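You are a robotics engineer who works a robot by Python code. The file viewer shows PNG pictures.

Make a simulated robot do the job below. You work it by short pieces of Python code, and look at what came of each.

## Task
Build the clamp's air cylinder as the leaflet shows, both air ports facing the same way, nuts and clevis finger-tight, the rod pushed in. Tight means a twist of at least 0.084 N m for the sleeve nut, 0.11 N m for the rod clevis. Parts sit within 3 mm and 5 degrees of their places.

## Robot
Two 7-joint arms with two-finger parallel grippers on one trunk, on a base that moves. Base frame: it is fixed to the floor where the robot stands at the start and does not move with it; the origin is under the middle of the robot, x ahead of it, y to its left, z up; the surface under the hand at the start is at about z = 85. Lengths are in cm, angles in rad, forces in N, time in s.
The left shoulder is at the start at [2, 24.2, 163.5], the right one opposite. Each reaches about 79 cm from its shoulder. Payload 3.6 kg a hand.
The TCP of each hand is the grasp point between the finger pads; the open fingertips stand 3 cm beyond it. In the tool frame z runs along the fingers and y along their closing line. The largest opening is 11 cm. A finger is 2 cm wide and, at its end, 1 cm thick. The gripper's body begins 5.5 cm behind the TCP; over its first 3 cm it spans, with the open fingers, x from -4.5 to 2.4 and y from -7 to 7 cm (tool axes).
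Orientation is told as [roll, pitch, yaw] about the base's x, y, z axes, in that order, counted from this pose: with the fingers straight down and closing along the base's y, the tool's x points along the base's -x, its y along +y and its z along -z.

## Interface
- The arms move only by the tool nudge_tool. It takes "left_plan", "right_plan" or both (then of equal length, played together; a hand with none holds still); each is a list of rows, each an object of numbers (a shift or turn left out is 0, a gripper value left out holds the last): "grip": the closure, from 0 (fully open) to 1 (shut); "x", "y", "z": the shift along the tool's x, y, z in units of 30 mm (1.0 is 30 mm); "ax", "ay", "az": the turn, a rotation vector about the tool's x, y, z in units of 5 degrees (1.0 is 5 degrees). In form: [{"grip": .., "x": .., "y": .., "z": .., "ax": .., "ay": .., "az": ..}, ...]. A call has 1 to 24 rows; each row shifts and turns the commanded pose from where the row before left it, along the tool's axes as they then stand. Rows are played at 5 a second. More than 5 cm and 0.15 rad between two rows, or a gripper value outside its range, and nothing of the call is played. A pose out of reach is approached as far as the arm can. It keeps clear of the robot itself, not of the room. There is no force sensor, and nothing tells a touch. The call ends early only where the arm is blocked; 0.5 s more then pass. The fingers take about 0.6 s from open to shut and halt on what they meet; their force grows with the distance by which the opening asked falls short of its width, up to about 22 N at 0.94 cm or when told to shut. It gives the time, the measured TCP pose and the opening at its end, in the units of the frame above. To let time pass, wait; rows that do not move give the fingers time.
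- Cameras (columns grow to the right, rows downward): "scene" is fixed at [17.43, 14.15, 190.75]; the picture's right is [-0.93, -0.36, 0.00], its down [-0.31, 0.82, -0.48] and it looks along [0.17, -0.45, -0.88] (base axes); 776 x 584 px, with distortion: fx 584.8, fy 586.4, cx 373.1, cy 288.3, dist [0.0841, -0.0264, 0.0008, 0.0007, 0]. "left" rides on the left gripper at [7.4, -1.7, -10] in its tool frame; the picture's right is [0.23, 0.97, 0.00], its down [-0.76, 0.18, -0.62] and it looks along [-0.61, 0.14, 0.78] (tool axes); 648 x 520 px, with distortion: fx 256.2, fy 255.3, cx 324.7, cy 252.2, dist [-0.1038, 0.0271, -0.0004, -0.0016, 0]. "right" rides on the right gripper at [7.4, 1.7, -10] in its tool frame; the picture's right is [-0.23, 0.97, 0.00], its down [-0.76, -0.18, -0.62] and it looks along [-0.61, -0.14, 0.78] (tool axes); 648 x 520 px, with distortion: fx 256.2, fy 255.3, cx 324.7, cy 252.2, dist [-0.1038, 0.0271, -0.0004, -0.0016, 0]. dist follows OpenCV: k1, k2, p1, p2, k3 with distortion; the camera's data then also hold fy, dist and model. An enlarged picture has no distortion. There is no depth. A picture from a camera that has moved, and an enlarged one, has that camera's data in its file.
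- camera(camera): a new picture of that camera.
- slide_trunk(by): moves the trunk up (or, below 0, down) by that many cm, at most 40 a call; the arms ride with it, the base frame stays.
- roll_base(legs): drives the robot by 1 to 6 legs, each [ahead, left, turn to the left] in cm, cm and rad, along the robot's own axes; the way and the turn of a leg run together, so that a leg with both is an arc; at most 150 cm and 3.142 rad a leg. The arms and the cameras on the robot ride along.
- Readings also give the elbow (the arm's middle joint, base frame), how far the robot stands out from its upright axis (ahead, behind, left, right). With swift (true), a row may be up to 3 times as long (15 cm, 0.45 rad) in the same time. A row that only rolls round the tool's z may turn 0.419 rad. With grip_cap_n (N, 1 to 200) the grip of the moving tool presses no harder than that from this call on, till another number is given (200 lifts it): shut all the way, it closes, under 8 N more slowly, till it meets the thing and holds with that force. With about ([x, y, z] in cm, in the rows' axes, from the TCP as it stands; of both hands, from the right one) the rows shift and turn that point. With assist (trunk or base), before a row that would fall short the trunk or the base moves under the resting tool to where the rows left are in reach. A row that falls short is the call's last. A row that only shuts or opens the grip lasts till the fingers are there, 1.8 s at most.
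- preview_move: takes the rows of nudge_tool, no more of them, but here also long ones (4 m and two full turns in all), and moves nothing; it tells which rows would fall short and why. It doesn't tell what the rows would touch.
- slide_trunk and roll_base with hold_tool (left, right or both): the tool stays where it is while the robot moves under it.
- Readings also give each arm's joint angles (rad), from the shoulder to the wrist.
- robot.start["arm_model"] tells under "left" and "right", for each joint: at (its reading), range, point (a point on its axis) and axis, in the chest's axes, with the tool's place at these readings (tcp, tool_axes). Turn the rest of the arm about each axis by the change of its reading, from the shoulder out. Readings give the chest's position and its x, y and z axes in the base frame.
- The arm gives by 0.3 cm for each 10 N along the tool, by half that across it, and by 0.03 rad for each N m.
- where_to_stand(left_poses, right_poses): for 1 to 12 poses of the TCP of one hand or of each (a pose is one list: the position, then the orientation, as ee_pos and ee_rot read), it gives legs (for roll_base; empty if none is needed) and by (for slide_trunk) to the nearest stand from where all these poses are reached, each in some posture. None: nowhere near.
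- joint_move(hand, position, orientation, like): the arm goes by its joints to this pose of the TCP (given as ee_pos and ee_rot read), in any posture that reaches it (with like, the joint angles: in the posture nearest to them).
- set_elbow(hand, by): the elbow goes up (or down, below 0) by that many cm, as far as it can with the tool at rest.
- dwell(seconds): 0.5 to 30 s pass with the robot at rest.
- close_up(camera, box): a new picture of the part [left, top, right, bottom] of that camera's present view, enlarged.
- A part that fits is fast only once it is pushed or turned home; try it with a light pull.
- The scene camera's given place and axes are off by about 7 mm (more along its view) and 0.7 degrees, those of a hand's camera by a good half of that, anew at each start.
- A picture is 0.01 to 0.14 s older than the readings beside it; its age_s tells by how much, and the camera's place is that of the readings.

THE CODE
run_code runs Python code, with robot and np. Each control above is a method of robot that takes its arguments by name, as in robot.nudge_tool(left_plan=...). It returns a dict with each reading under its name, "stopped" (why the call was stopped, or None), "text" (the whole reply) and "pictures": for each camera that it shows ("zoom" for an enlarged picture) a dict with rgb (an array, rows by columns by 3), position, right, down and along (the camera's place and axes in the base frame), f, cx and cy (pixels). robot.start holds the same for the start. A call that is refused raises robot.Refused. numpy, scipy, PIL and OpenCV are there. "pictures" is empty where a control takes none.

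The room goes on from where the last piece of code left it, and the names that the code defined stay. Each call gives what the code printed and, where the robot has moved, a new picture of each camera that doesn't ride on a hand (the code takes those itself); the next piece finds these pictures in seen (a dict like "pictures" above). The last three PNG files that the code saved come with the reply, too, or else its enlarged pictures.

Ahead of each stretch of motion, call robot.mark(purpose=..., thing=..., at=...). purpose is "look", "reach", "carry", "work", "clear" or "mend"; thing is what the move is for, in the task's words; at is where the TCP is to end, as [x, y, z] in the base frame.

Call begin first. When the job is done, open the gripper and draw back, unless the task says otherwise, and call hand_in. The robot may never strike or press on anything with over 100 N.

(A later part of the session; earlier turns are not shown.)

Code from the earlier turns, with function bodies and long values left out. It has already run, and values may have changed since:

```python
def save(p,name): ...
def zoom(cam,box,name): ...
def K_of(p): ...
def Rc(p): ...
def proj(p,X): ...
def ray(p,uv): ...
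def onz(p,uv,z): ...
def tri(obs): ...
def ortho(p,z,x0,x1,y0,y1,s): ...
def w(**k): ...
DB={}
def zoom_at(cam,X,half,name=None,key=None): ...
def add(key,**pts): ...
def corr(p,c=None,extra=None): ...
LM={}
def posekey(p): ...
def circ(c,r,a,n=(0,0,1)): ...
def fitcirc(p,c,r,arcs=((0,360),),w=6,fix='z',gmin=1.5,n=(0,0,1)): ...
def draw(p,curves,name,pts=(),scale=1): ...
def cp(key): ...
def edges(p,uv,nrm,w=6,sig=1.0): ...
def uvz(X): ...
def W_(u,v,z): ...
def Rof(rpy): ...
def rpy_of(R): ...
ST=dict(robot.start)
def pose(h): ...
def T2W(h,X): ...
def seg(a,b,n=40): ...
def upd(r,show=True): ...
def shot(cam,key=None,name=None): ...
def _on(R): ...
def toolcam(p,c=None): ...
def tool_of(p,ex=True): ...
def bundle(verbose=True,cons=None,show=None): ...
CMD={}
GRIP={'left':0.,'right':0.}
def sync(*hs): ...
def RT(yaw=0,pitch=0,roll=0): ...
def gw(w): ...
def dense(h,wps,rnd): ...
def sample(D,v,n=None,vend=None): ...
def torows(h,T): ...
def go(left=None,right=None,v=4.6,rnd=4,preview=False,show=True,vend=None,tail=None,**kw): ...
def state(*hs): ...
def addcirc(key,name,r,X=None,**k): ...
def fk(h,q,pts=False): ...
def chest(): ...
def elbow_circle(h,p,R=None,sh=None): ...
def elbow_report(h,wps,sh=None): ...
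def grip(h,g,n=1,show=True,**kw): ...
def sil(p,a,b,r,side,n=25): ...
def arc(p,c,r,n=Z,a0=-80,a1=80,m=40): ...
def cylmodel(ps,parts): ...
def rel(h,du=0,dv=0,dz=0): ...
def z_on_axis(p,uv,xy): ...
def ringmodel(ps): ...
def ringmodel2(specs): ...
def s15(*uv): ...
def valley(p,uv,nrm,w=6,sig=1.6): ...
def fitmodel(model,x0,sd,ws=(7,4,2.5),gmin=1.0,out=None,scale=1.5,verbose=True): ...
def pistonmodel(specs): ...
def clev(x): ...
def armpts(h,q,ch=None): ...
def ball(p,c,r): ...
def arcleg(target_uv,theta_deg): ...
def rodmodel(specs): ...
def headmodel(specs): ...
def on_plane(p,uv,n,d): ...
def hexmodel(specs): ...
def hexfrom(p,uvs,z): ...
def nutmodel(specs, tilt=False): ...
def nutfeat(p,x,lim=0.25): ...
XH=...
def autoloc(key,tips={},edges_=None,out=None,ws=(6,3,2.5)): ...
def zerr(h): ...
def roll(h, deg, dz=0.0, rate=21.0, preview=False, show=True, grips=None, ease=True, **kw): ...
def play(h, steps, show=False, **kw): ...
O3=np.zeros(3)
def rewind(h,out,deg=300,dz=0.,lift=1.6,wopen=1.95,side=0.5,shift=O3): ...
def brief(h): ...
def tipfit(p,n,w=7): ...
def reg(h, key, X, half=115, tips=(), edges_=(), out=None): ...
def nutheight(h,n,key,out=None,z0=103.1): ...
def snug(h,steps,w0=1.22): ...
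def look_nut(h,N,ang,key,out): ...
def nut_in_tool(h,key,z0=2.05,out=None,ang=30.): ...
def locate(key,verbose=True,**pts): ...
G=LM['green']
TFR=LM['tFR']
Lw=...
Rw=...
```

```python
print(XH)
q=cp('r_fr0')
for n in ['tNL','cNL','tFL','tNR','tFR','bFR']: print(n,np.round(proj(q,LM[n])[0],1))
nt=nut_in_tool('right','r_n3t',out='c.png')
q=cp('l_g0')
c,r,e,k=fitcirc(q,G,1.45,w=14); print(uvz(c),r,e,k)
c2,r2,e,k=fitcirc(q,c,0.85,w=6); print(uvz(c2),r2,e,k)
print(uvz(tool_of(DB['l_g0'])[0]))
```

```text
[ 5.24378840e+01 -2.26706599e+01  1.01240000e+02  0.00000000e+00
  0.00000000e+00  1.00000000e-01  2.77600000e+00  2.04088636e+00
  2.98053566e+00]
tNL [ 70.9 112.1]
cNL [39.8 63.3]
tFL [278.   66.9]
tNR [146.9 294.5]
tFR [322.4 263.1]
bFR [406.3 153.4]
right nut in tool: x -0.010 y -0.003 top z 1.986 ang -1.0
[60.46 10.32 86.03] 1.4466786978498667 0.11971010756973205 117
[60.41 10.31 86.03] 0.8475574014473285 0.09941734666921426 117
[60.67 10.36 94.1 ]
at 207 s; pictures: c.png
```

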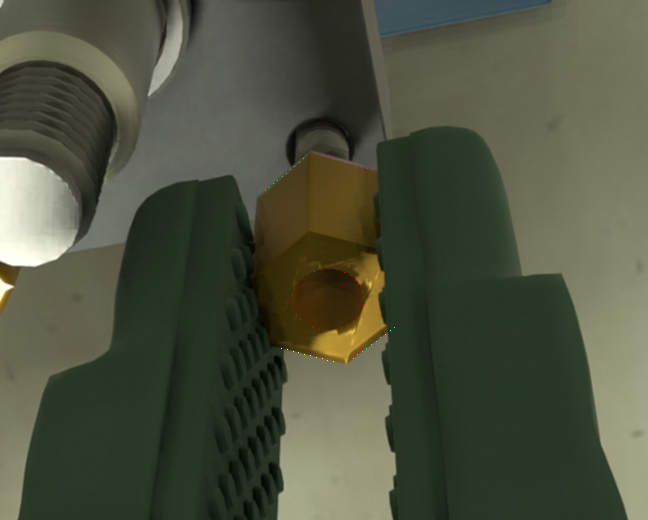

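```python
locate('r_fr0',tNL=(72.3,115.8),cNL=(41,65.5),bFR=(405.3,153.7))
E=[('e',(-1,1,0),(1,1,0),(.05,.6)),('e',(-1,1,0),(-1,-1,0),(.05,.3)),('e',(-1,1,0),(-1,-1,0),(.6,.85)),('e',(1,1,0),(1,-1,0),(.1,.75)),('e',(-1,-1,0),(1,-1,0),(.36,.46))]
autoloc('r_fr0',tips=dict(tNL=(72.3,115.8)),edges_=E,out='a.png')
t,R=tool_of(DB['r_fr0']); print(uvz(t),'nut axis at bottom',uvz(t+R@np.array([nt[0],nt[1],nt[2]+1.6])),'target',uvz(TFR),'cmd',uvz(CMD['right'][0]))
q=cp('r_fr0'); c,r,e,k=fitcirc(q,np.r_[LM['tFL'][:2],102.84],0.334,w=6,fix='zr'); print('FL hole',uvz(c),e,k)
```

```text
r_fr0 extra [0.0007 0.0002 0.0001 0.0341 0.064  0.0258] res [[-0.3, -0.6], [-0.1, 1.0], [0.7, 0.8]]
r_fr0 extra [ 0.0002  0.0111 -0.0006 -0.0684  0.0699  0.1638]
[ 54.52 -24.68 106.54] nut axis at bottom [ 54.55 -24.68 102.96] target [ 54.44 -24.76 102.48] cmd [ 54.44 -24.81 106.4 ]
FL hole [ 54.46 -20.66 102.84] 0.16436258040325485 118
at 207 s; pictures: a.png
```

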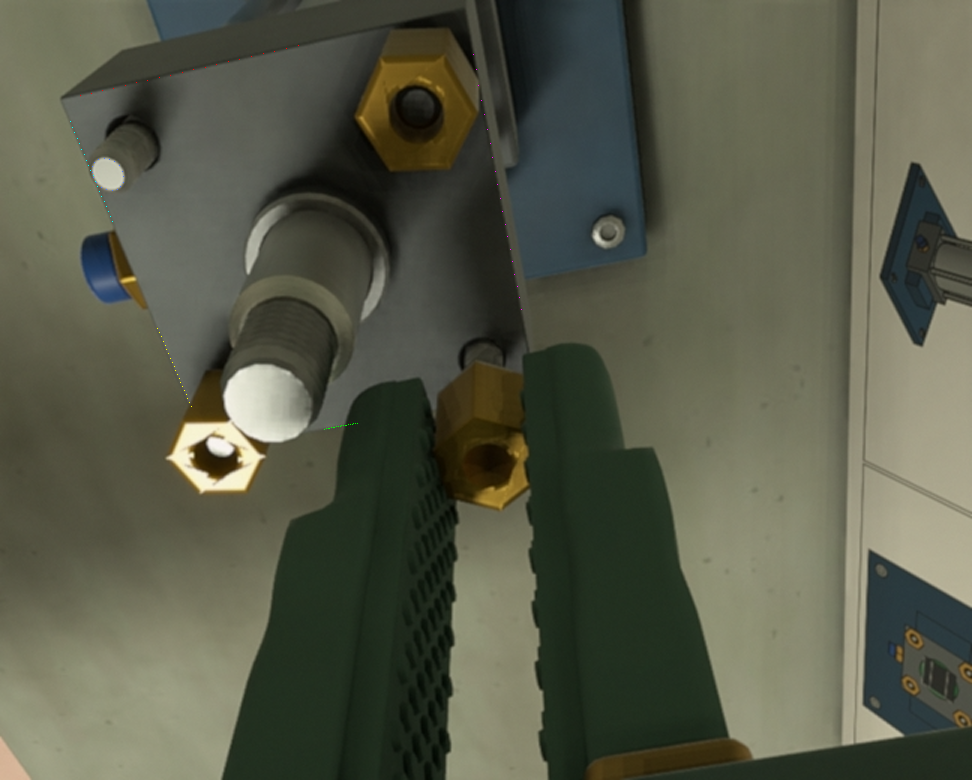

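```python
LM['nFL']=np.r_[LM['tFL'][:2],102.84]; LM['nNR']=np.r_[LM['tNR'][:2],102.84]; LM['oFR']=np.r_[LM['tFR'][:2],101.24]; LM['oNL']=np.r_[LM['tNL'][:2],101.24]
q=cp('r_fr0')
pts={}
for n,rr,arcs in [('nFL',0.334,((0,360),)),('nNR',0.334,((0,360),)),('tNL',0.2,((0,360),))]:
    c,r,e,k=fitcirc(q,LM[n],rr,w=5,fix='zr'); pts[n]=tuple(proj(q,c)[0]); print(n,uvz(c),e,k,pts[n])
locate('r_fr0',cNL=(41,65.5),bFR=(405.3,153.7),**pts)
t,R=tool_of(DB['r_fr0']); nb=t+R@np.array([nt[0],nt[1],nt[2]+1.6]); print(uvz(t),'nut axis at bottom',uvz(nb),'target',uvz(TFR),'cmd',uvz(CMD['right'][0]))
# direct: head hole of the FR rod in the close picture
q2=cp('r_n3t'); print(posekey(DB['r_n3t'])==posekey(DB['r_fr0']))
draw(q2,[circ(LM['oFR'],0.361,np.radians(np.arange(0,360,10.))),circ(LM['oFR'],0.3,np.radians(np.arange(0,360,10.))),circ(LM['tFR'],0.2,np.radians(np.arange(0,360,10.))),circ(nb,0.334,np.radians(np.arange(0,360,10.)))],'a.png',scale=1.5)
```

```text
nFL [ 54.46 -20.66 102.84] 0.16074106463013246 118 (np.float64(277.16739900002057), np.float64(75.92373109578608))
nNR [ 50.36 -24.75 102.84] 0.3446826548272134 94 (np.float64(142.95143033740436), np.float64(304.62248914679105))
tNL [ 50.37 -20.65 102.48] 0.056395910366939736 120 (np.float64(71.79526367975427), np.float64(115.54022832179027))
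r_fr0 extra [ 0.0006  0.     -0.0003  0.0404  0.0589  0.0205] res [[-0.6, 0.9], [0.5, 0.8], [-0.5, -0.4], [0.8, 0.3], [-0.3, -0.4]]
[ 54.52 -24.69 106.45] nut axis at bottom [ 54.52 -24.71 102.86] target [ 54.44 -24.76 102.48] cmd [ 54.44 -24.81 106.4 ]
True
at 207 s; pictures: a.png
```

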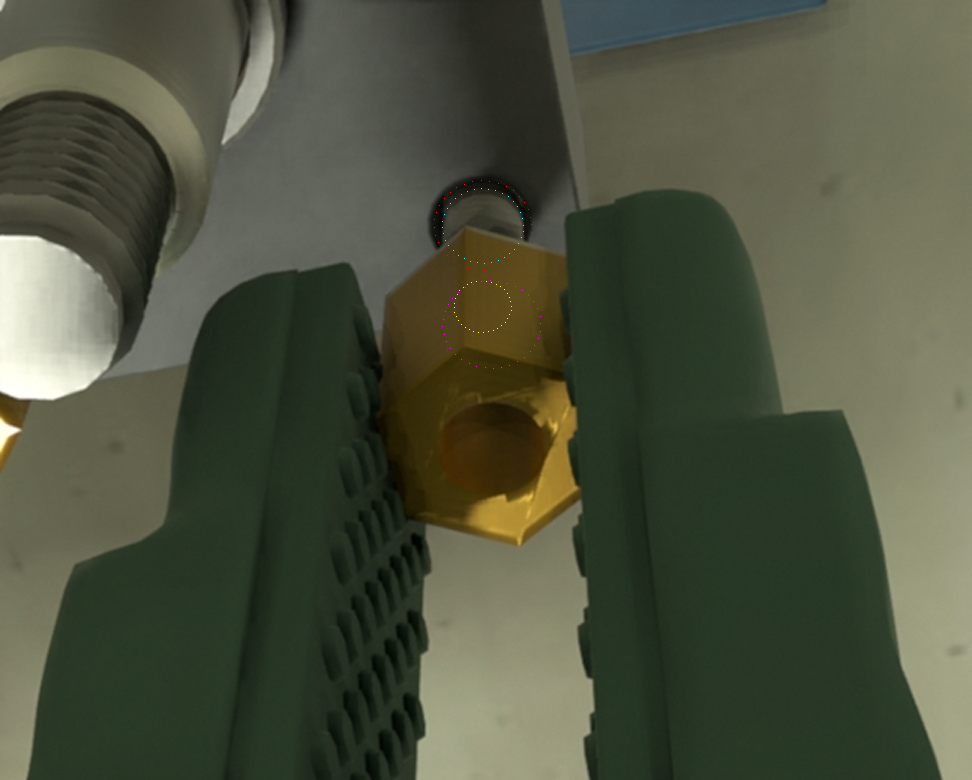

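```python
T=TFR.copy(); d=T-W_(52.41,-22.71,0); d[2]=0; OUT=d/np.linalg.norm(d)
Rw=[(rel('right',-0.08,-0.05,-0.2),None,None),(rel('right',-0.08,-0.05,-1.33),None,None)]
Lw=[(rel('left',-0.2,-0.04,-3),None,gw(4.0)),(rel('left',-0.22,-0.04,-5.8),None,gw(3.8))]
robot.mark(purpose='carry',thing='sleeve nut',at=list(map(float,Rw[-1][0])))
go(left=Lw,right=Rw,rnd=0.3,v={'left':1.6,'right':0.35},vend=3)
brief('right')
x=nutheight('right','tFR','r_fr1',out='a.png',z0=103.3)
p=zoom_at('left',G,70,'b.png','l_g1')
q=cp('l_g1'); c,r,e,k=fitcirc(q,W_(60.44,10.32,86.03),0.85,w=12); print(uvz(c),r,e,k,'tcp',uvz(tool_of(DB['l_g1'])[0]))
```

```text
left uvz [60.43 10.34 88.19] rpy [-3.000e-01 -1.000e-01  1.796e+02] err [ 0.35  0.23 -0.01] [ 0.36 -0.01 -0.4 ] w 3.84 elbow [ 34.02  15.83 116.97] q [ 1.14  0.86 -1.4   1.16  1.77 -1.47 -2.4 ]
right uvz [ 54.46 -24.72 105.15] rpy [ -0.1   0.  -88. ] err [0.1  0.14 0.08] [ 0.04  0.11 -0.03] w 1.25 elbow [ 41.98 -49.49 116.13] q [ 1.21 -0.06 -1.1   1.35  1.96 -2.46 -2.59]
t 209.3 chest [ 11.63 -29.76 128.07]
tcp [ 54.45 -24.78 105.2 ] err [0.09 0.08 0.13] yawerr -0.03 w 1.25 j7 -2.59 t 209.3
nut [ 54.447 -24.76  103.369] lag 0.1 gap 0.549
[60.39 10.32 86.03] 0.8441822219987583 0.10561883227673029 111 tcp [60.36 10.31 88.17]
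at 209 s; pictures: scene, a.png, b.png
```

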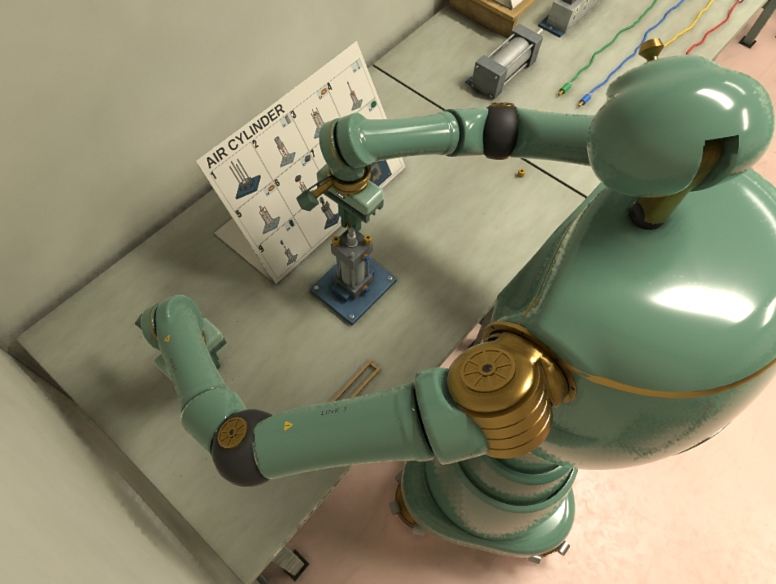

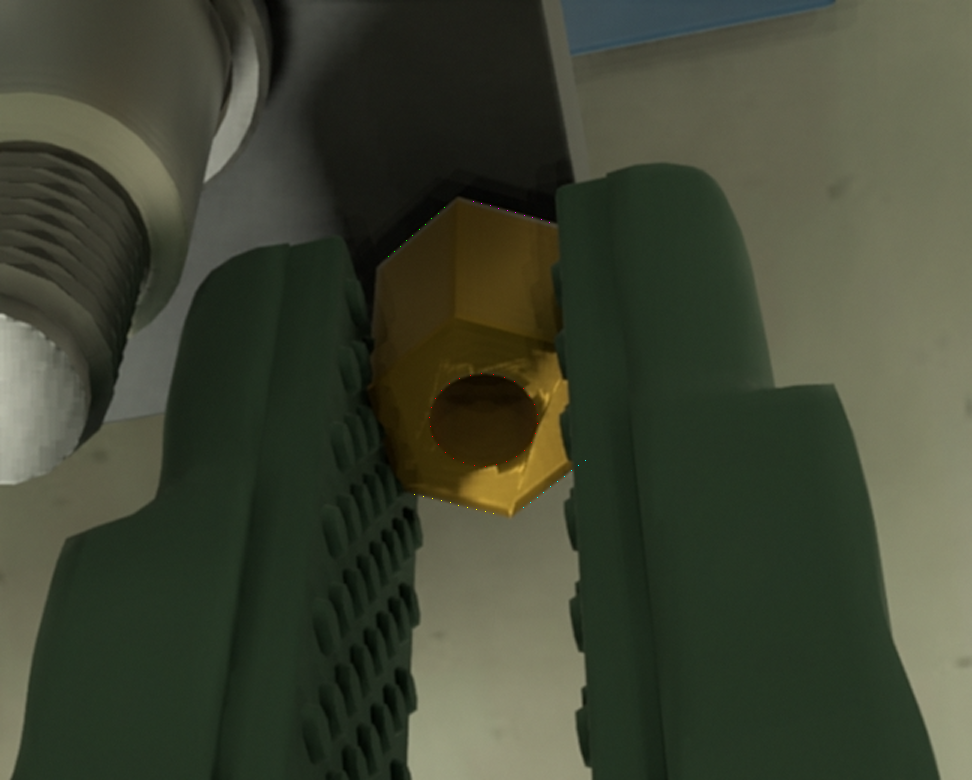

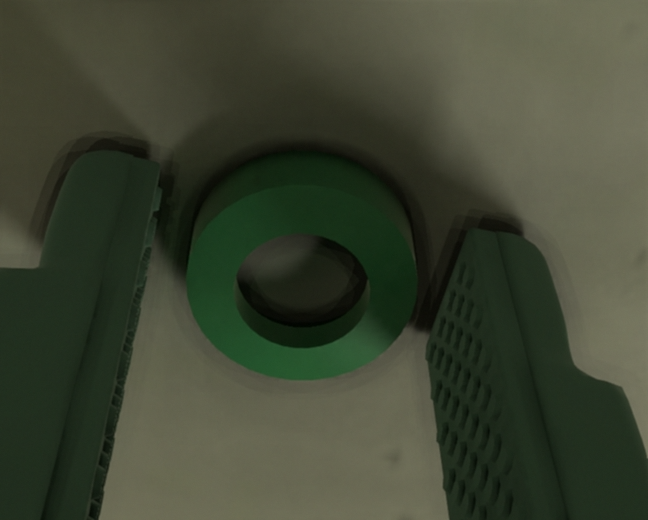

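```python
robot.mark(purpose='work',thing='sleeve nut',at=list(map(float,CMD['right'][0])))
try:
    roll('right',300,show=False,rate=23,left_plan=[{'grip':1.0}]*15); GRIP['left']=1.0
except robot.Refused as e:
    print('refused',e)
brief('right'); x=nutheight('right','tFR','r_fr2',out='a.png',z0=103.2); state('left')
p=zoom_at('left',G,70,'b.png','l_g2')
```

```text
tcp [ 54.47 -24.78 105.17] err [0.11 0.08 0.1 ] yawerr 0.01 w 1.25 j7 2.25 t 212.7
nut [ 54.478 -24.759 103.292] lag 0.6 gap 0.472
left uvz [60.47 10.35 88.24] rpy [-3.000e-01 -1.000e-01  1.796e+02] err [0.39 0.24 0.04] [ 0.36 -0.01 -0.4 ] w 2.79 elbow [ 33.9   15.98 117.1 ] q [ 1.14  0.86 -1.4   1.16  1.77 -1.47 -2.4 ]
t 212.7 chest [ 11.62 -29.77 128.1 ]
at 213 s; pictures: scene, a.png, b.png
```

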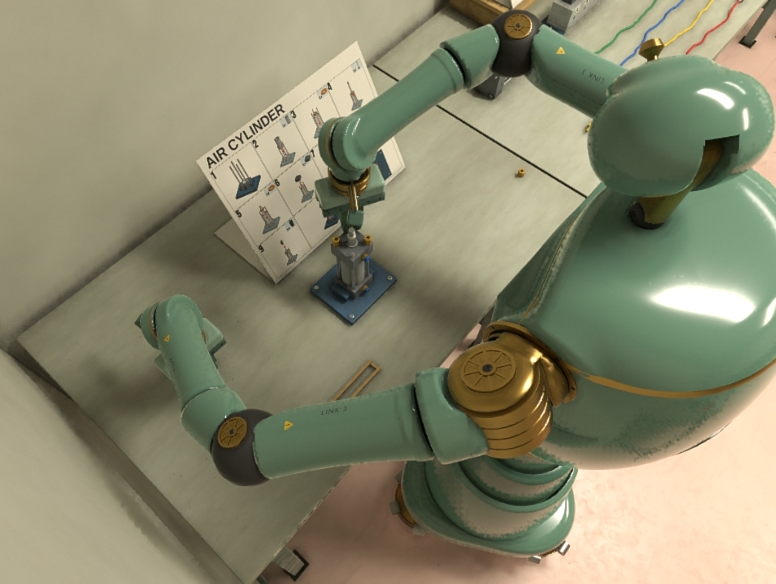

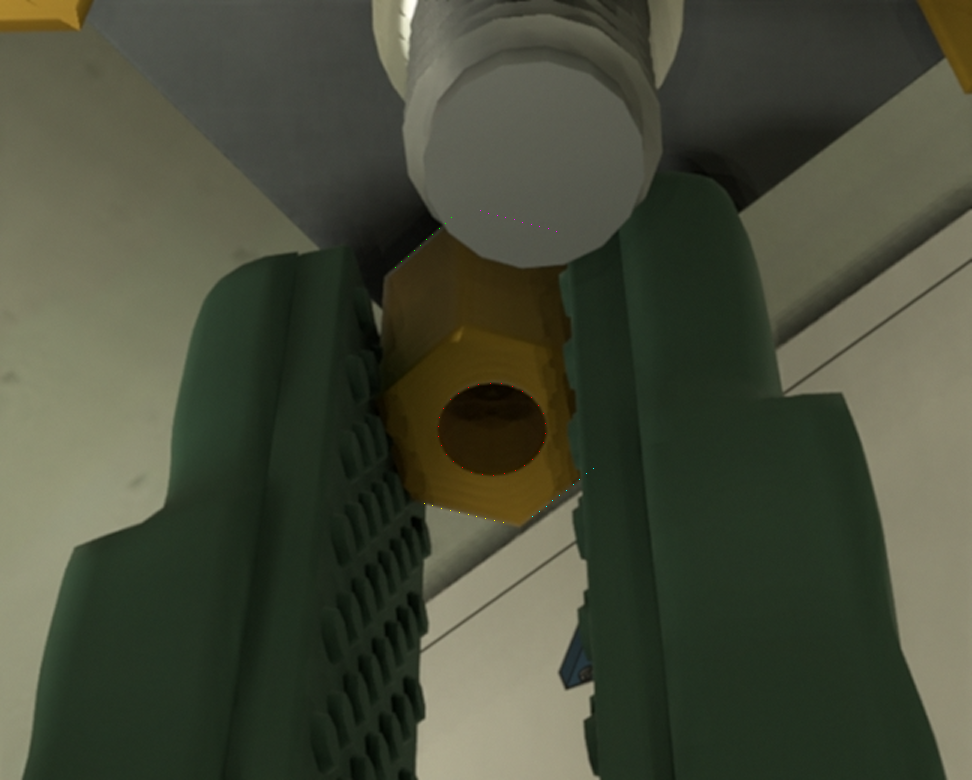

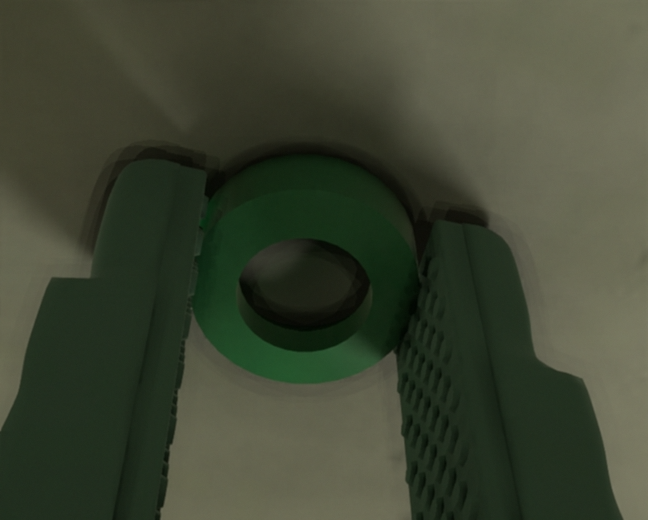

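```python
rewind('right',OUT,deg=300,dz=0.05,shift=W_(0.05,0,0)); brief('right')
x=nutheight('right','tFR','r_fr3',out='a.png',z0=103.2)
if 1.2<ST['right_gripper_width']<1.31:
    roll('right',300,show=False,rate=23); brief('right')
    x=nutheight('right','tFR','r_fr4',out='b.png',z0=103.1)
state('right')
```

```text
tcp [ 54.47 -24.79 105.23] err [0.06 0.07 0.11] yawerr 0.08 w 1.26 j7 -2.57 t 217.0
nut [ 54.427 -24.76  103.266] lag -1.1 gap 0.446
tcp [ 54.44 -24.79 105.17] err [0.03 0.07 0.05] yawerr -0.39 w 1.25 j7 2.27 t 220.4
nut [ 54.443 -24.76  103.187] lag -1.0 gap 0.367
right uvz [ 54.41 -24.79 105.13] rpy [ -0.1   0.2 -28.4] err [0.   0.07 0.01] [ 0.09  0.16 -0.39] w 1.25 elbow [ 44.51 -50.85 130.92] q [ 1.77 -0.01 -1.86  1.35  2.22 -1.57  2.27]
t 220.4 chest [ 11.63 -29.76 128.06]
at 220 s; pictures: scene, a.png, b.png
```

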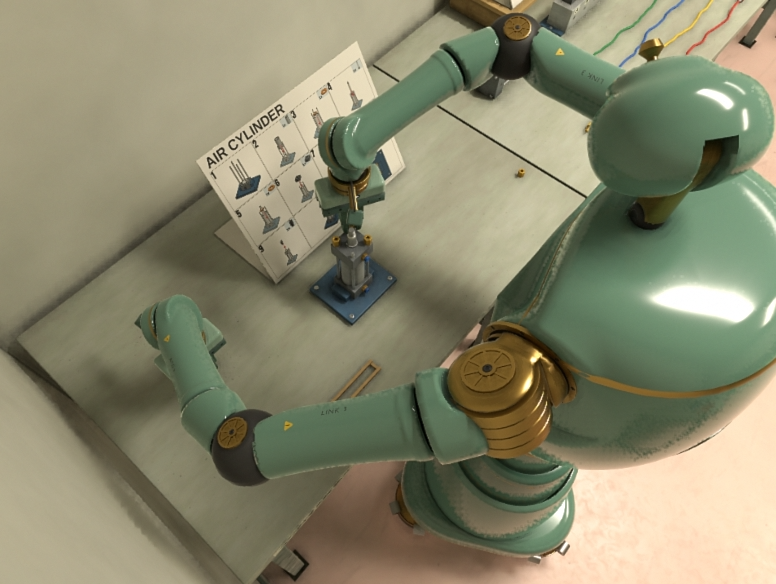

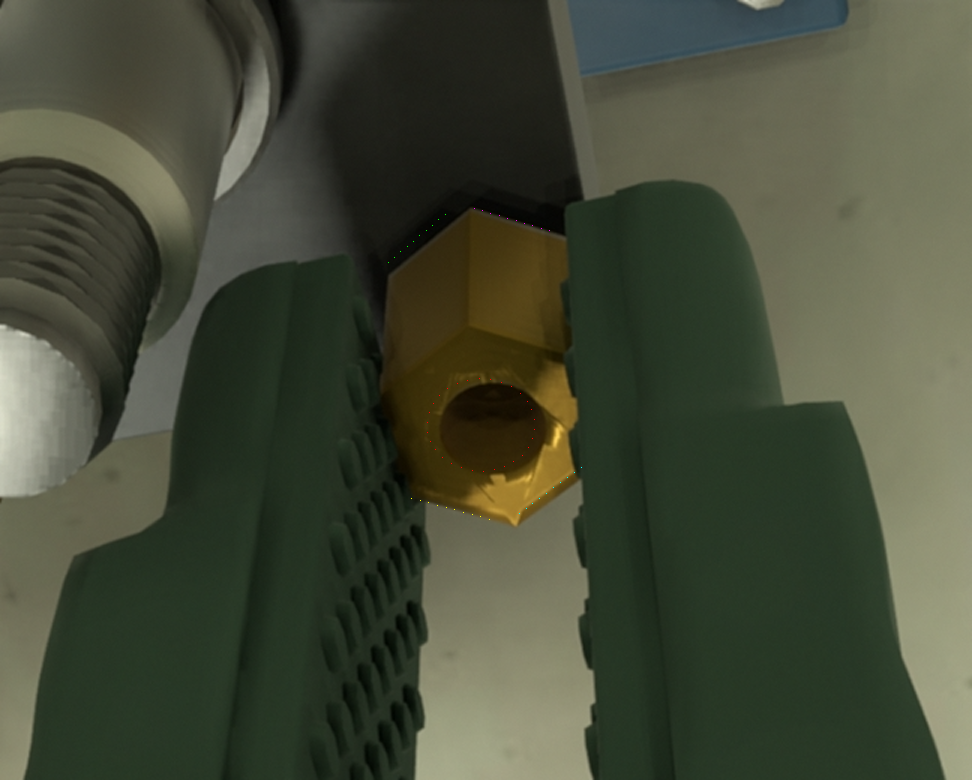

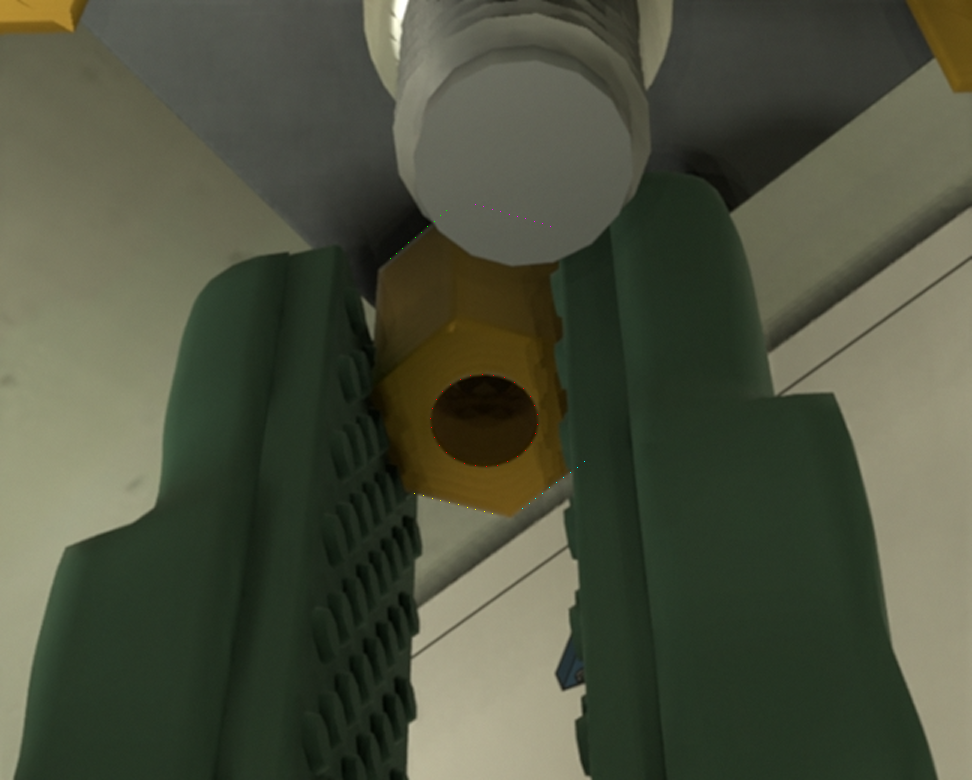

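```python
for i in range(2):
    rewind('right',OUT,deg=300,dz=-0.08); brief('right')
    if not 1.2<ST['right_gripper_width']<1.31: print('odd grip'); break
    roll('right',300,show=False,rate=23); brief('right')
    x=nutheight('right','tFR','r_fr5',out='b.png',z0=103.05)
```

```text
tcp [ 54.44 -24.87 105.17] err [ 0.03 -0.01  0.13] yawerr 0.02 w 1.26 j7 -2.58 t 224.9
tcp [ 54.55 -24.78 105.12] err [0.14 0.08 0.08] yawerr -0.33 w 1.25 j7 2.24 t 228.3
nut [ 54.439 -24.806 102.977] lag -0.3 gap 0.157
tcp [ 54.47 -24.8  105.03] err [0.06 0.06 0.07] yawerr -0.03 w 1.25 j7 -2.58 t 232.8
tcp [ 54.39 -24.84 104.98] err [-0.02  0.02  0.02] yawerr -0.33 w 1.25 j7 2.26 t 236.2
nut [ 54.44  -24.76  102.978] lag 0.8 gap 0.158
at 236 s; pictures: scene, b.png
```

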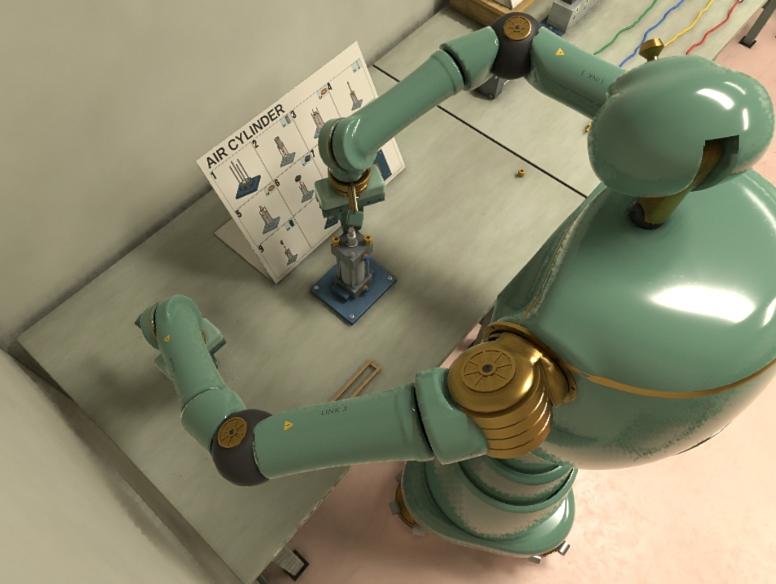

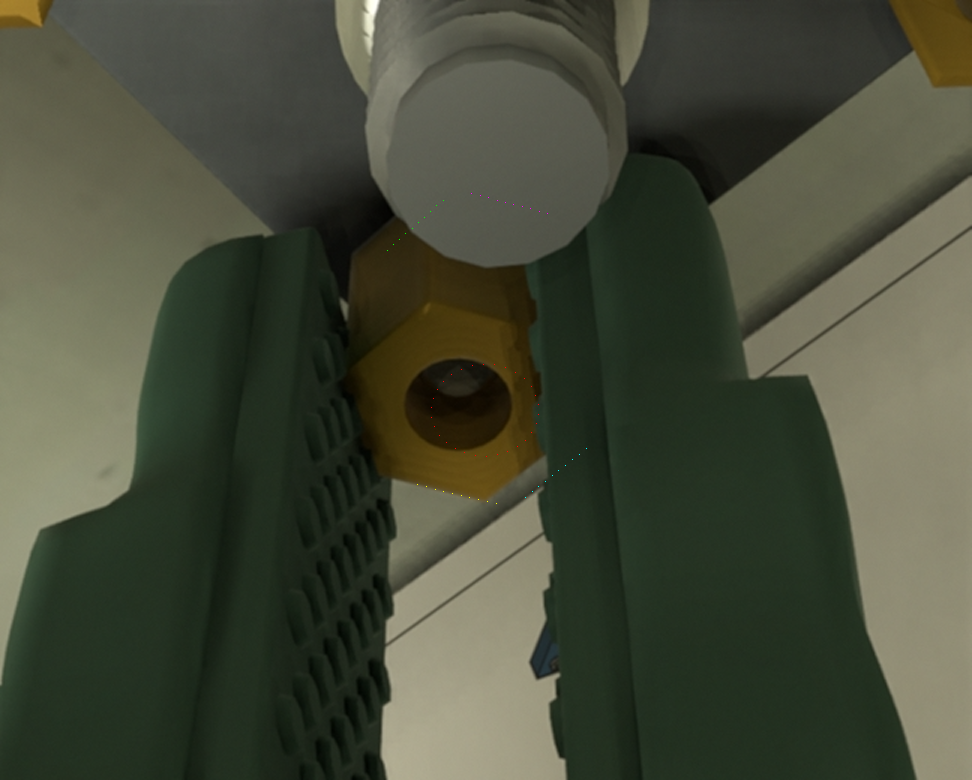

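```python
rewind('right',OUT,deg=300,dz=-0.07); brief('right')
w0=ST['right_gripper_width']
if 1.2<w0<1.31:
    tot,ok=snug('right',[250,50,45],w0=1.25); print(tot,ok)
    p=zoom_at('right',T2W('right',[0,0,2.5])[0],56,'b.png','r_fr6')
    nt=nut_in_tool('right','r_fr7',out='a.png'); state('right')
```

```text
tcp [ 54.48 -24.77 104.98] err [0.07 0.09 0.09] yawerr -0.15 w 1.26 j7 -2.60 t 240.8
250: tcp [ 54.47 -24.79 104.9 ] err [0.06 0.07 0.01] yawerr -0.48 w 1.25 j7 1.46 t 243.9
300: tcp [ 54.45 -24.7  104.98] err [0.04 0.16 0.09] yawerr -0.16 w 1.26 j7 2.25 t 245.0
345: tcp [ 54.49 -24.72 104.95] err [0.08 0.14 0.06] yawerr 0.09 w 1.28 j7 2.94 t 246.1
345 False
right nut in tool: x 0.023 y 0.011 top z 2.041 ang 1.7
right uvz [ 54.43 -24.68 104.98] rpy [ -0.1  -0.1 -72.9] err [0.02 0.18 0.09] [-0.11  0.12  0.09] w 1.28 elbow [ 43.55 -49.74 133.85] q [ 1.88 -0.06 -2.03  1.34  2.34 -1.4   2.94]
t 246.1 chest [ 11.65 -29.79 127.98]
at 246 s; pictures: scene, b.png, a.png
```

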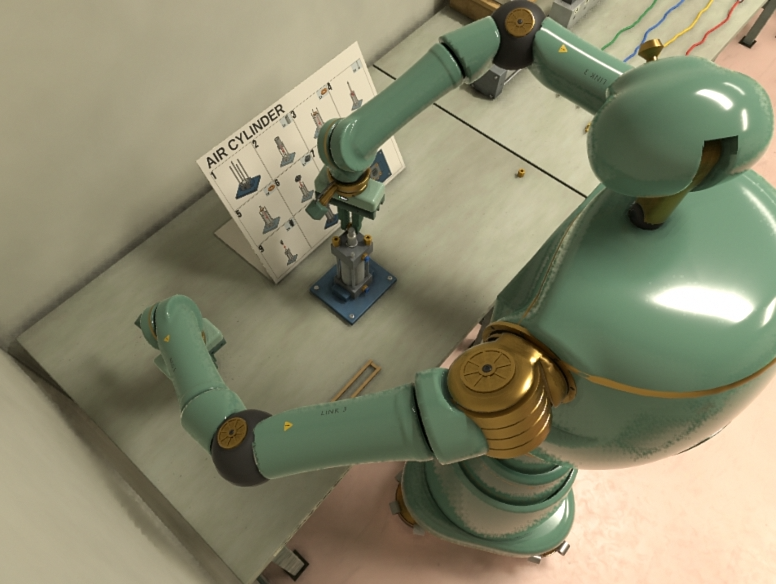

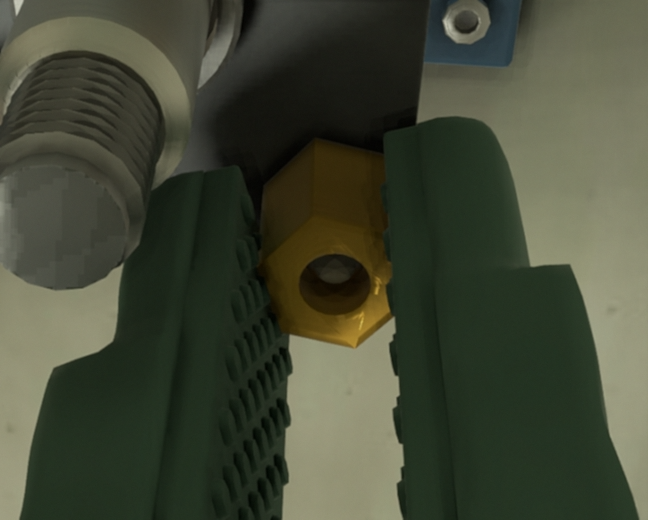

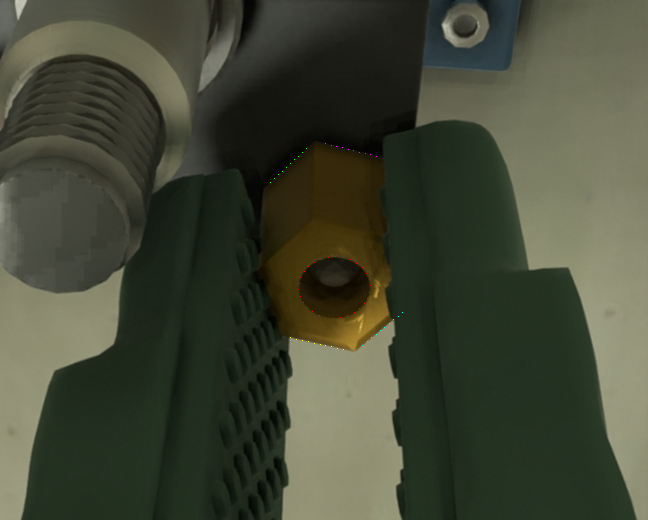

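```python
play('right',[(O3,0,gw(1.95)),(O3,-15,None),(O3,-23,None),(O3,-20,None),(O3,0,None),(O3,0,1.0)]); brief('right')
tot,ok=snug('right',[50],w0=1.25); print(tot,ok)
p=zoom_at('right',T2W('right',[0,0,2.5])[0],56,'b.png','r_fr6'); state('right')
```

```text
tcp [ 54.57 -24.8  104.93] err [0.16 0.06 0.04] yawerr 0.02 w 1.29 j7 2.04 t 248.1
50: tcp [ 54.49 -24.76 104.94] err [0.08 0.1  0.05] yawerr -0.63 w 1.39 j7 2.84 t 249.4
50 True
right uvz [ 54.52 -24.78 104.91] rpy [  0.1  -0.1 -65.6] err [0.11 0.08 0.02] [-0.05 -0.12 -0.63] w 1.39 elbow [ 44.05 -50.28 133.27] q [ 1.86 -0.05 -1.99  1.35  2.31 -1.43  2.84]
t 249.4 chest [ 11.63 -29.81 127.98]
at 249 s; pictures: scene, b.png
```

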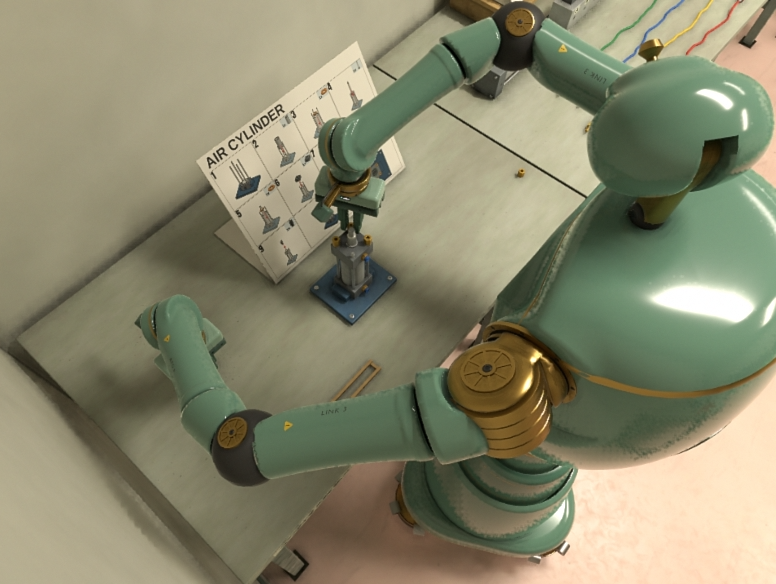

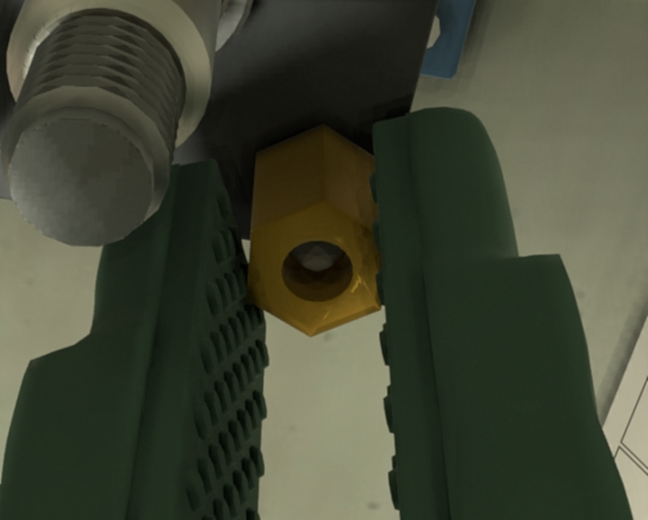

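```python
N4=W_(43.35,-70.28,86.67)
robot.mark(purpose='clear',thing='sleeve nut',at=list(map(float,rel('right',0,0,6))))
grip('right',gw(1.95),show=False)
Rw=[(rel('right',0.15,-0.15,5.5),RT(-42),None),(W_(52.5,-36,111.5),RT(0),gw(2.3)),(W_(45.5,-63,102),RT(66),gw(2.6)),(W_(43.35,-70.3,93),RT(100),gw(2.6))]
go(right=Rw,preview=True)
robot.mark(purpose='reach',thing='sleeve nut',at=list(map(float,W_(43.35,-70.3,88.7))))
go(right=Rw,rnd=2.5)
x,d=look_nut('right',N4,-17,'r_n4a','a.png')
```

```text
23 rows; every row is in reach
right uvz [ 43.3  -70.25  93.09] rpy [ 0.2  0.1 99.7] err [-0.05  0.05  0.09] [-0.07  0.25 -0.27] w 2.62 elbow [ 21.09 -84.39 124.01] q [ 1.23  1.39 -1.64  2.    1.68 -1.39 -0.68]
t 255.3 chest [ 11.66 -29.82 127.99]
fit ['24/30:0.1', '10/10:0.0', '10/10:0.0', '10/10:-0.1', '10/10:0.2']
right [ 43.317 -70.318  86.671 -20.108   1.294   1.582   0.339] tcp [ 43.22 -70.19  93.16] nut-tcp [ 0.09 -0.13 -6.49]
at 255 s; pictures: scene, a.png
```

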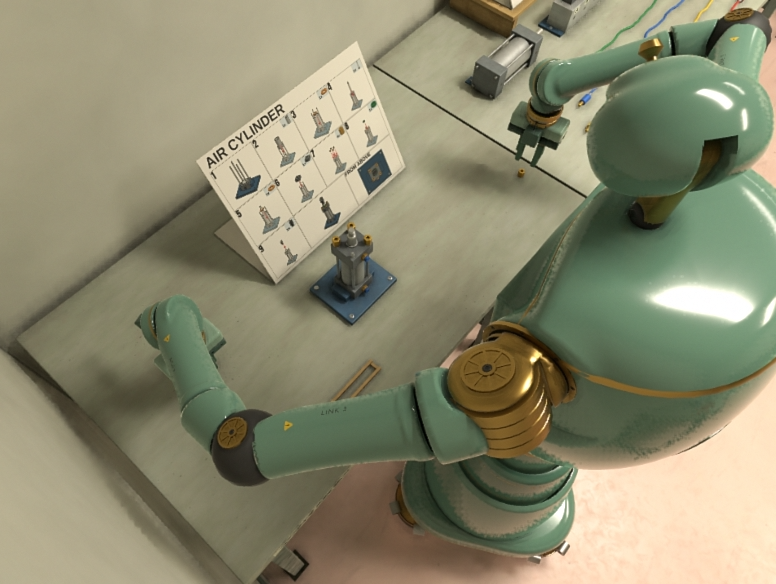

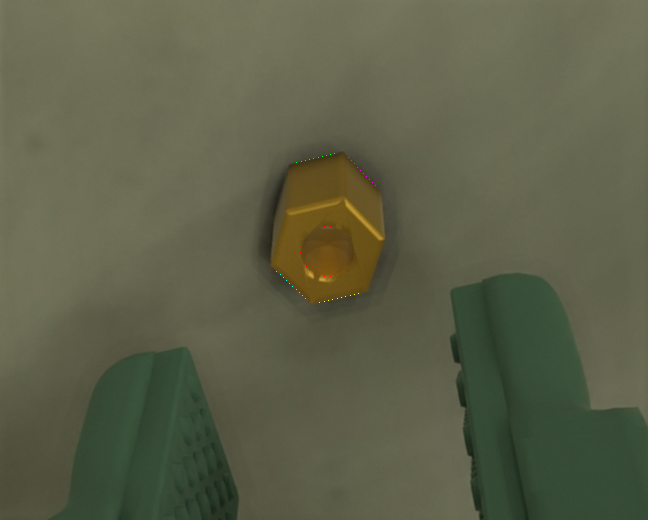

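```python
Rw=[(rel('right',0.07,-0.11,-2.6),RT(129.9),gw(2.4)),(rel('right',0.07,-0.11,-4.4),RT(129.9),gw(2.1))]
go(right=Rw,rnd=1,v=1.6,vend=2.5)
x,d=look_nut('right',W_(43.32,-70.32,86.67),-20.1,'r_n4b','a.png')
```

```text
right uvz [ 43.32 -70.34  88.71] rpy [  0.2  -0.3 129.6] err [-0.1   0.07  0.11] [ 0.27  0.28 -0.27] w 2.12 elbow [ 22.23 -83.64 122.55] q [ 1.12  1.32 -1.65  1.9   1.58 -1.26 -1.24]
t 257.1 chest [ 11.63 -29.81 127.99]
fit ['28/30:0.1', '10/10:0.1', '10/10:0.0', '10/10:0.3', '10/10:-1.3']
right [ 43.231 -70.265  86.671 -20.011   1.294   1.581   0.336] tcp [ 43.16 -70.25  88.69] nut-tcp [ 0.07 -0.02 -2.02]
at 257 s; pictures: scene, a.png
```

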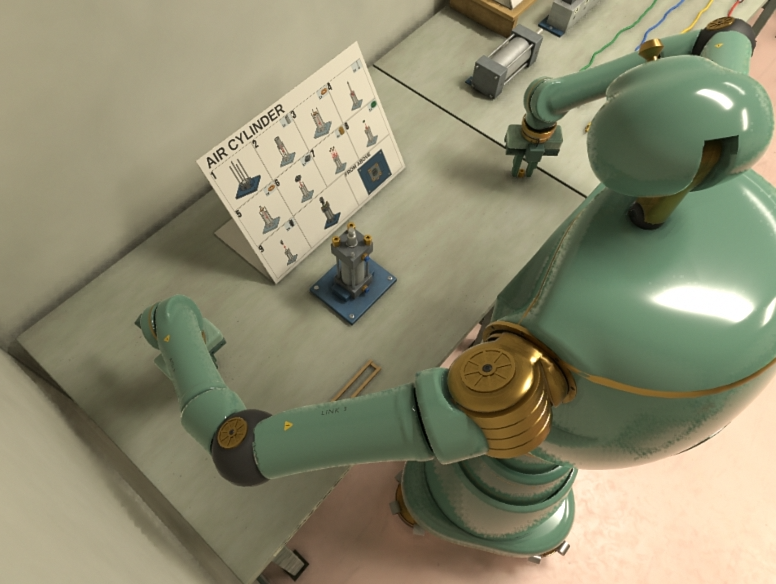

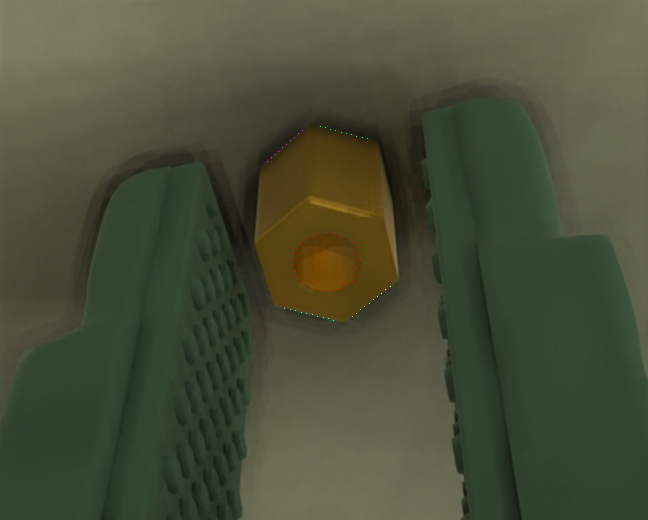

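```python
play('right',[(W_(0.05,-0.02,0),0,gw(1.6)),(O3,0,1.0)]); state('right')
nt=nut_in_tool('right','r_n4t',out='b.png')
TNL=LM['tNL']
Rw=[(rel('right',0,0.2,4),RT(140),None),(W_(45,-58,104),RT(185),None),(W_(47.5,-36,111),RT(245),None),(W_(50.0,-21.4,110.6),RT(285),None),(W_(50.30,-20.75,106.4),RT(288),None)]
go(right=Rw,preview=True,vend=3.5)
```

```text
right uvz [ 43.37 -70.33  88.74] rpy [  0.2   0.2 129.6] err [-0.1   0.1   0.14] [-0.27  0.09 -0.27] w 1.24 elbow [ 22.01 -83.54 122.29] q [ 1.13  1.32 -1.65  1.91  1.57 -1.27 -1.23]
t 257.8 chest [ 11.63 -29.81 127.99]
right nut in tool: x 0.063 y 0.016 top z 2.028 ang -0.1
23 rows; every row is in reach
at 258 s; pictures: scene, b.png
```

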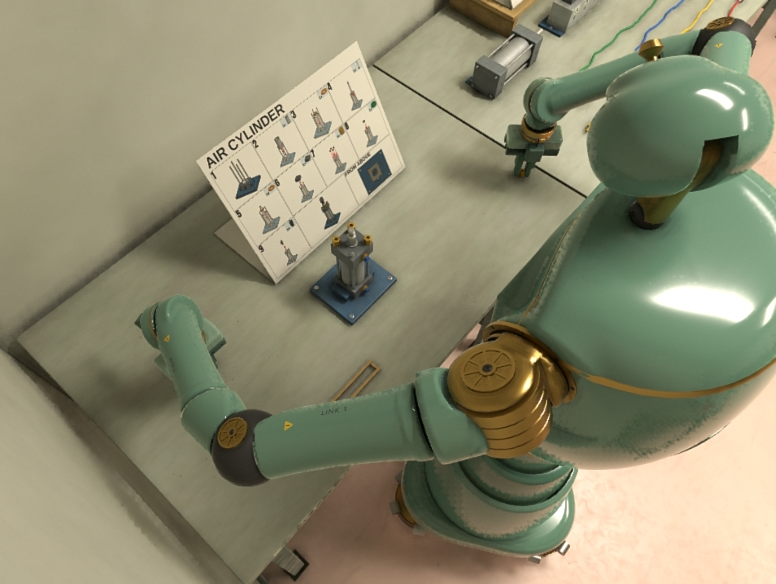

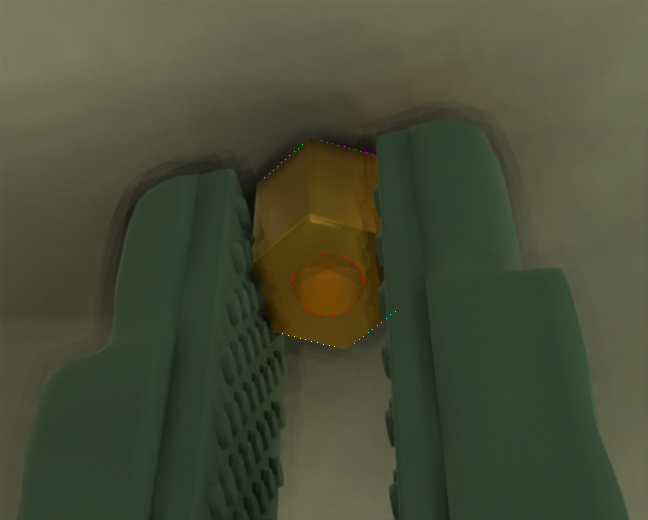

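```python
robot.mark(purpose='carry',thing='sleeve nut',at=list(map(float,W_(50.36,-20.66,105.2))))
go(right=Rw,rnd=2.5,vend=3.5)
p=zoom_at('right',TNL,125,'a.png','r_nl0'); q=cp('r_nl0')
LM['nFR']=np.r_[LM['tFR'][:2],102.84]
for n in ['cNL','cFL','nFL','nNR','nFR','oNL','bNL','bFL','bNR']: print(n,np.round(proj(q,LM[n])[0],1))
nt=nut_in_tool('right','r_n4u',out='b.png')
```

```text
right uvz [ 50.48 -20.5  106.56] rpy [ -0.1  -0.2 -72.3] err [0.18 0.25 0.16] [-0.23  0.07 -0.28] w 1.24 elbow [ 43.31 -48.41 121.05] q [ 1.41 -0.1  -1.36  1.38  2.06 -2.19 -2.83]
t 262.9 chest [ 11.66 -29.79 127.94]
cNL [295.6 211.5]
cFL [513.3 227.1]
nFL [490.1 281.7]
nNR [311.2 401. ]
nFR [455.4 409.3]
oNL [322.1 240.4]
bNL [260.8 -16.8]
bFL [500.3   4.6]
bNR [257.8 249.9]
right nut in tool: x 0.063 y 0.016 top z 2.038 ang 0.2
at 263 s; pictures: scene, a.png, b.png
```

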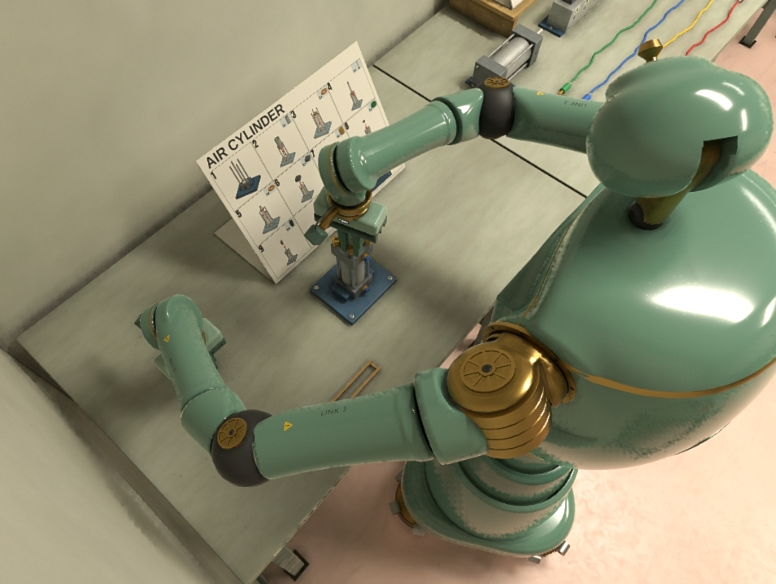

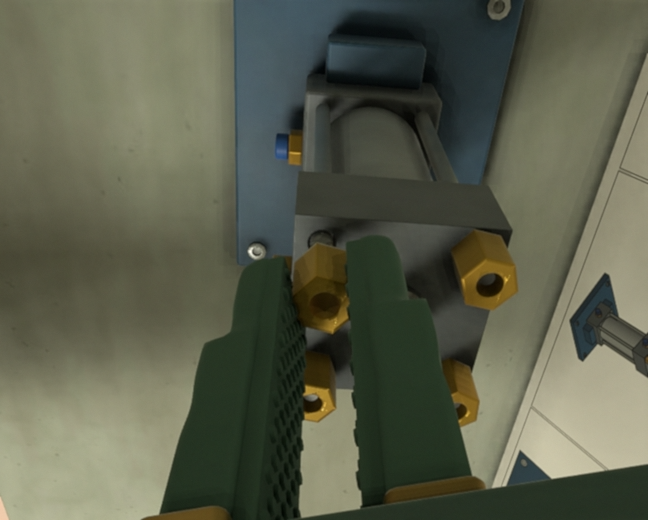

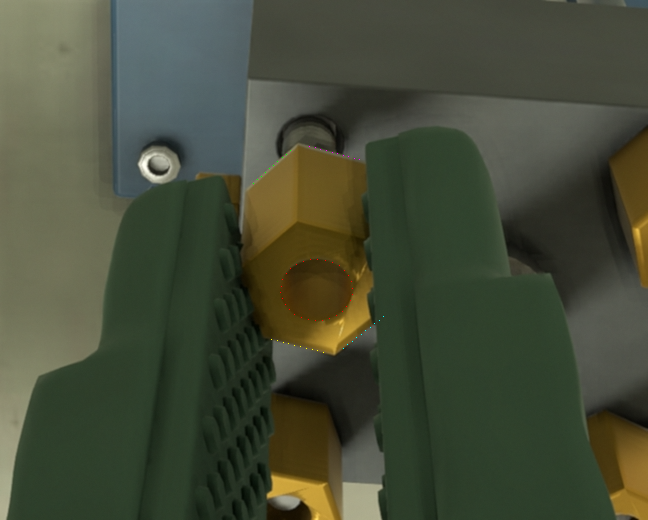

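```python
locate('r_nl0',nFL=(490,285),nNR=(312,404),bFL=(499,7),bNR=(257,250),cNL=(294.5,213.5),cFL=(512.5,230))
q=cp('r_nl0'); pts={}
for n,rr,arcs in [('nFL',0.334,((0,360),)),('nNR',0.334,((0,360),))]:
    c,r,e,k=fitcirc(q,LM[n],rr,w=4,fix='zr'); pts[n]=tuple(proj(q,c)[0]); print(n,uvz(c),e,k,pts[n])
cN=proj(q,onz(cp('r_n4u'),(248.3,78.5),101.24))[0]; print(cN)
locate('r_nl0',bFL=(499,7),bNR=(257,250),cNL=tuple(cN),cFL=(512.5,230),**pts)
t,R=tool_of(DB['r_nl0']); nb=t+R@np.array([nt[0],nt[1],nt[2]+1.6]); print(uvz(t),'nut axis at bottom',uvz(nb),'target',uvz(TNL),'cmd',uvz(CMD['right'][0]))
q2=cp('r_n4u')
draw(q2,[circ(LM['oNL'],0.361,np.radians(np.arange(0,360,10.))),circ(LM['oNL'],0.3,np.radians(np.arange(0,360,10.))),circ(LM['tNL'],0.2,np.radians(np.arange(0,360,10.))),circ(nb,0.334,np.radians(np.arange(0,360,10.)))],'a.png',scale=1.5)
```

```text
r_nl0 extra [ 0.0003  0.0007 -0.0001  0.0104  0.0737 -0.0218] res [[-0.3, -0.3], [-0.8, -0.6], [0.7, -0.3], [0.6, 1.4], [1.1, 1.0], [0.3, 0.1]]
nFL [ 54.43 -20.66 102.84] 0.21622783159453599 120 (np.float64(489.491105953894), np.float64(284.79056872126193))
nNR [ 50.34 -24.75 102.84] 0.1819008740584249 101 (np.float64(310.16063635327384), np.float64(403.2233929370406))
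[295.37826207 214.05179371]
r_nl0 extra [ 0.0002  0.0004 -0.0005  0.0285  0.0603 -0.0178] res [[0.5, -0.4], [0.3, 1.2], [-0.5, 0.1], [-0.3, -0.1], [-0.5, -0.3], [0.3, -0.1]]
[ 50.45 -20.56 106.57] nut axis at bottom [ 50.44 -20.51 102.93] target [ 50.36 -20.66 102.48] cmd [ 50.3  -20.75 106.4 ]
at 263 s; pictures: a.png
```

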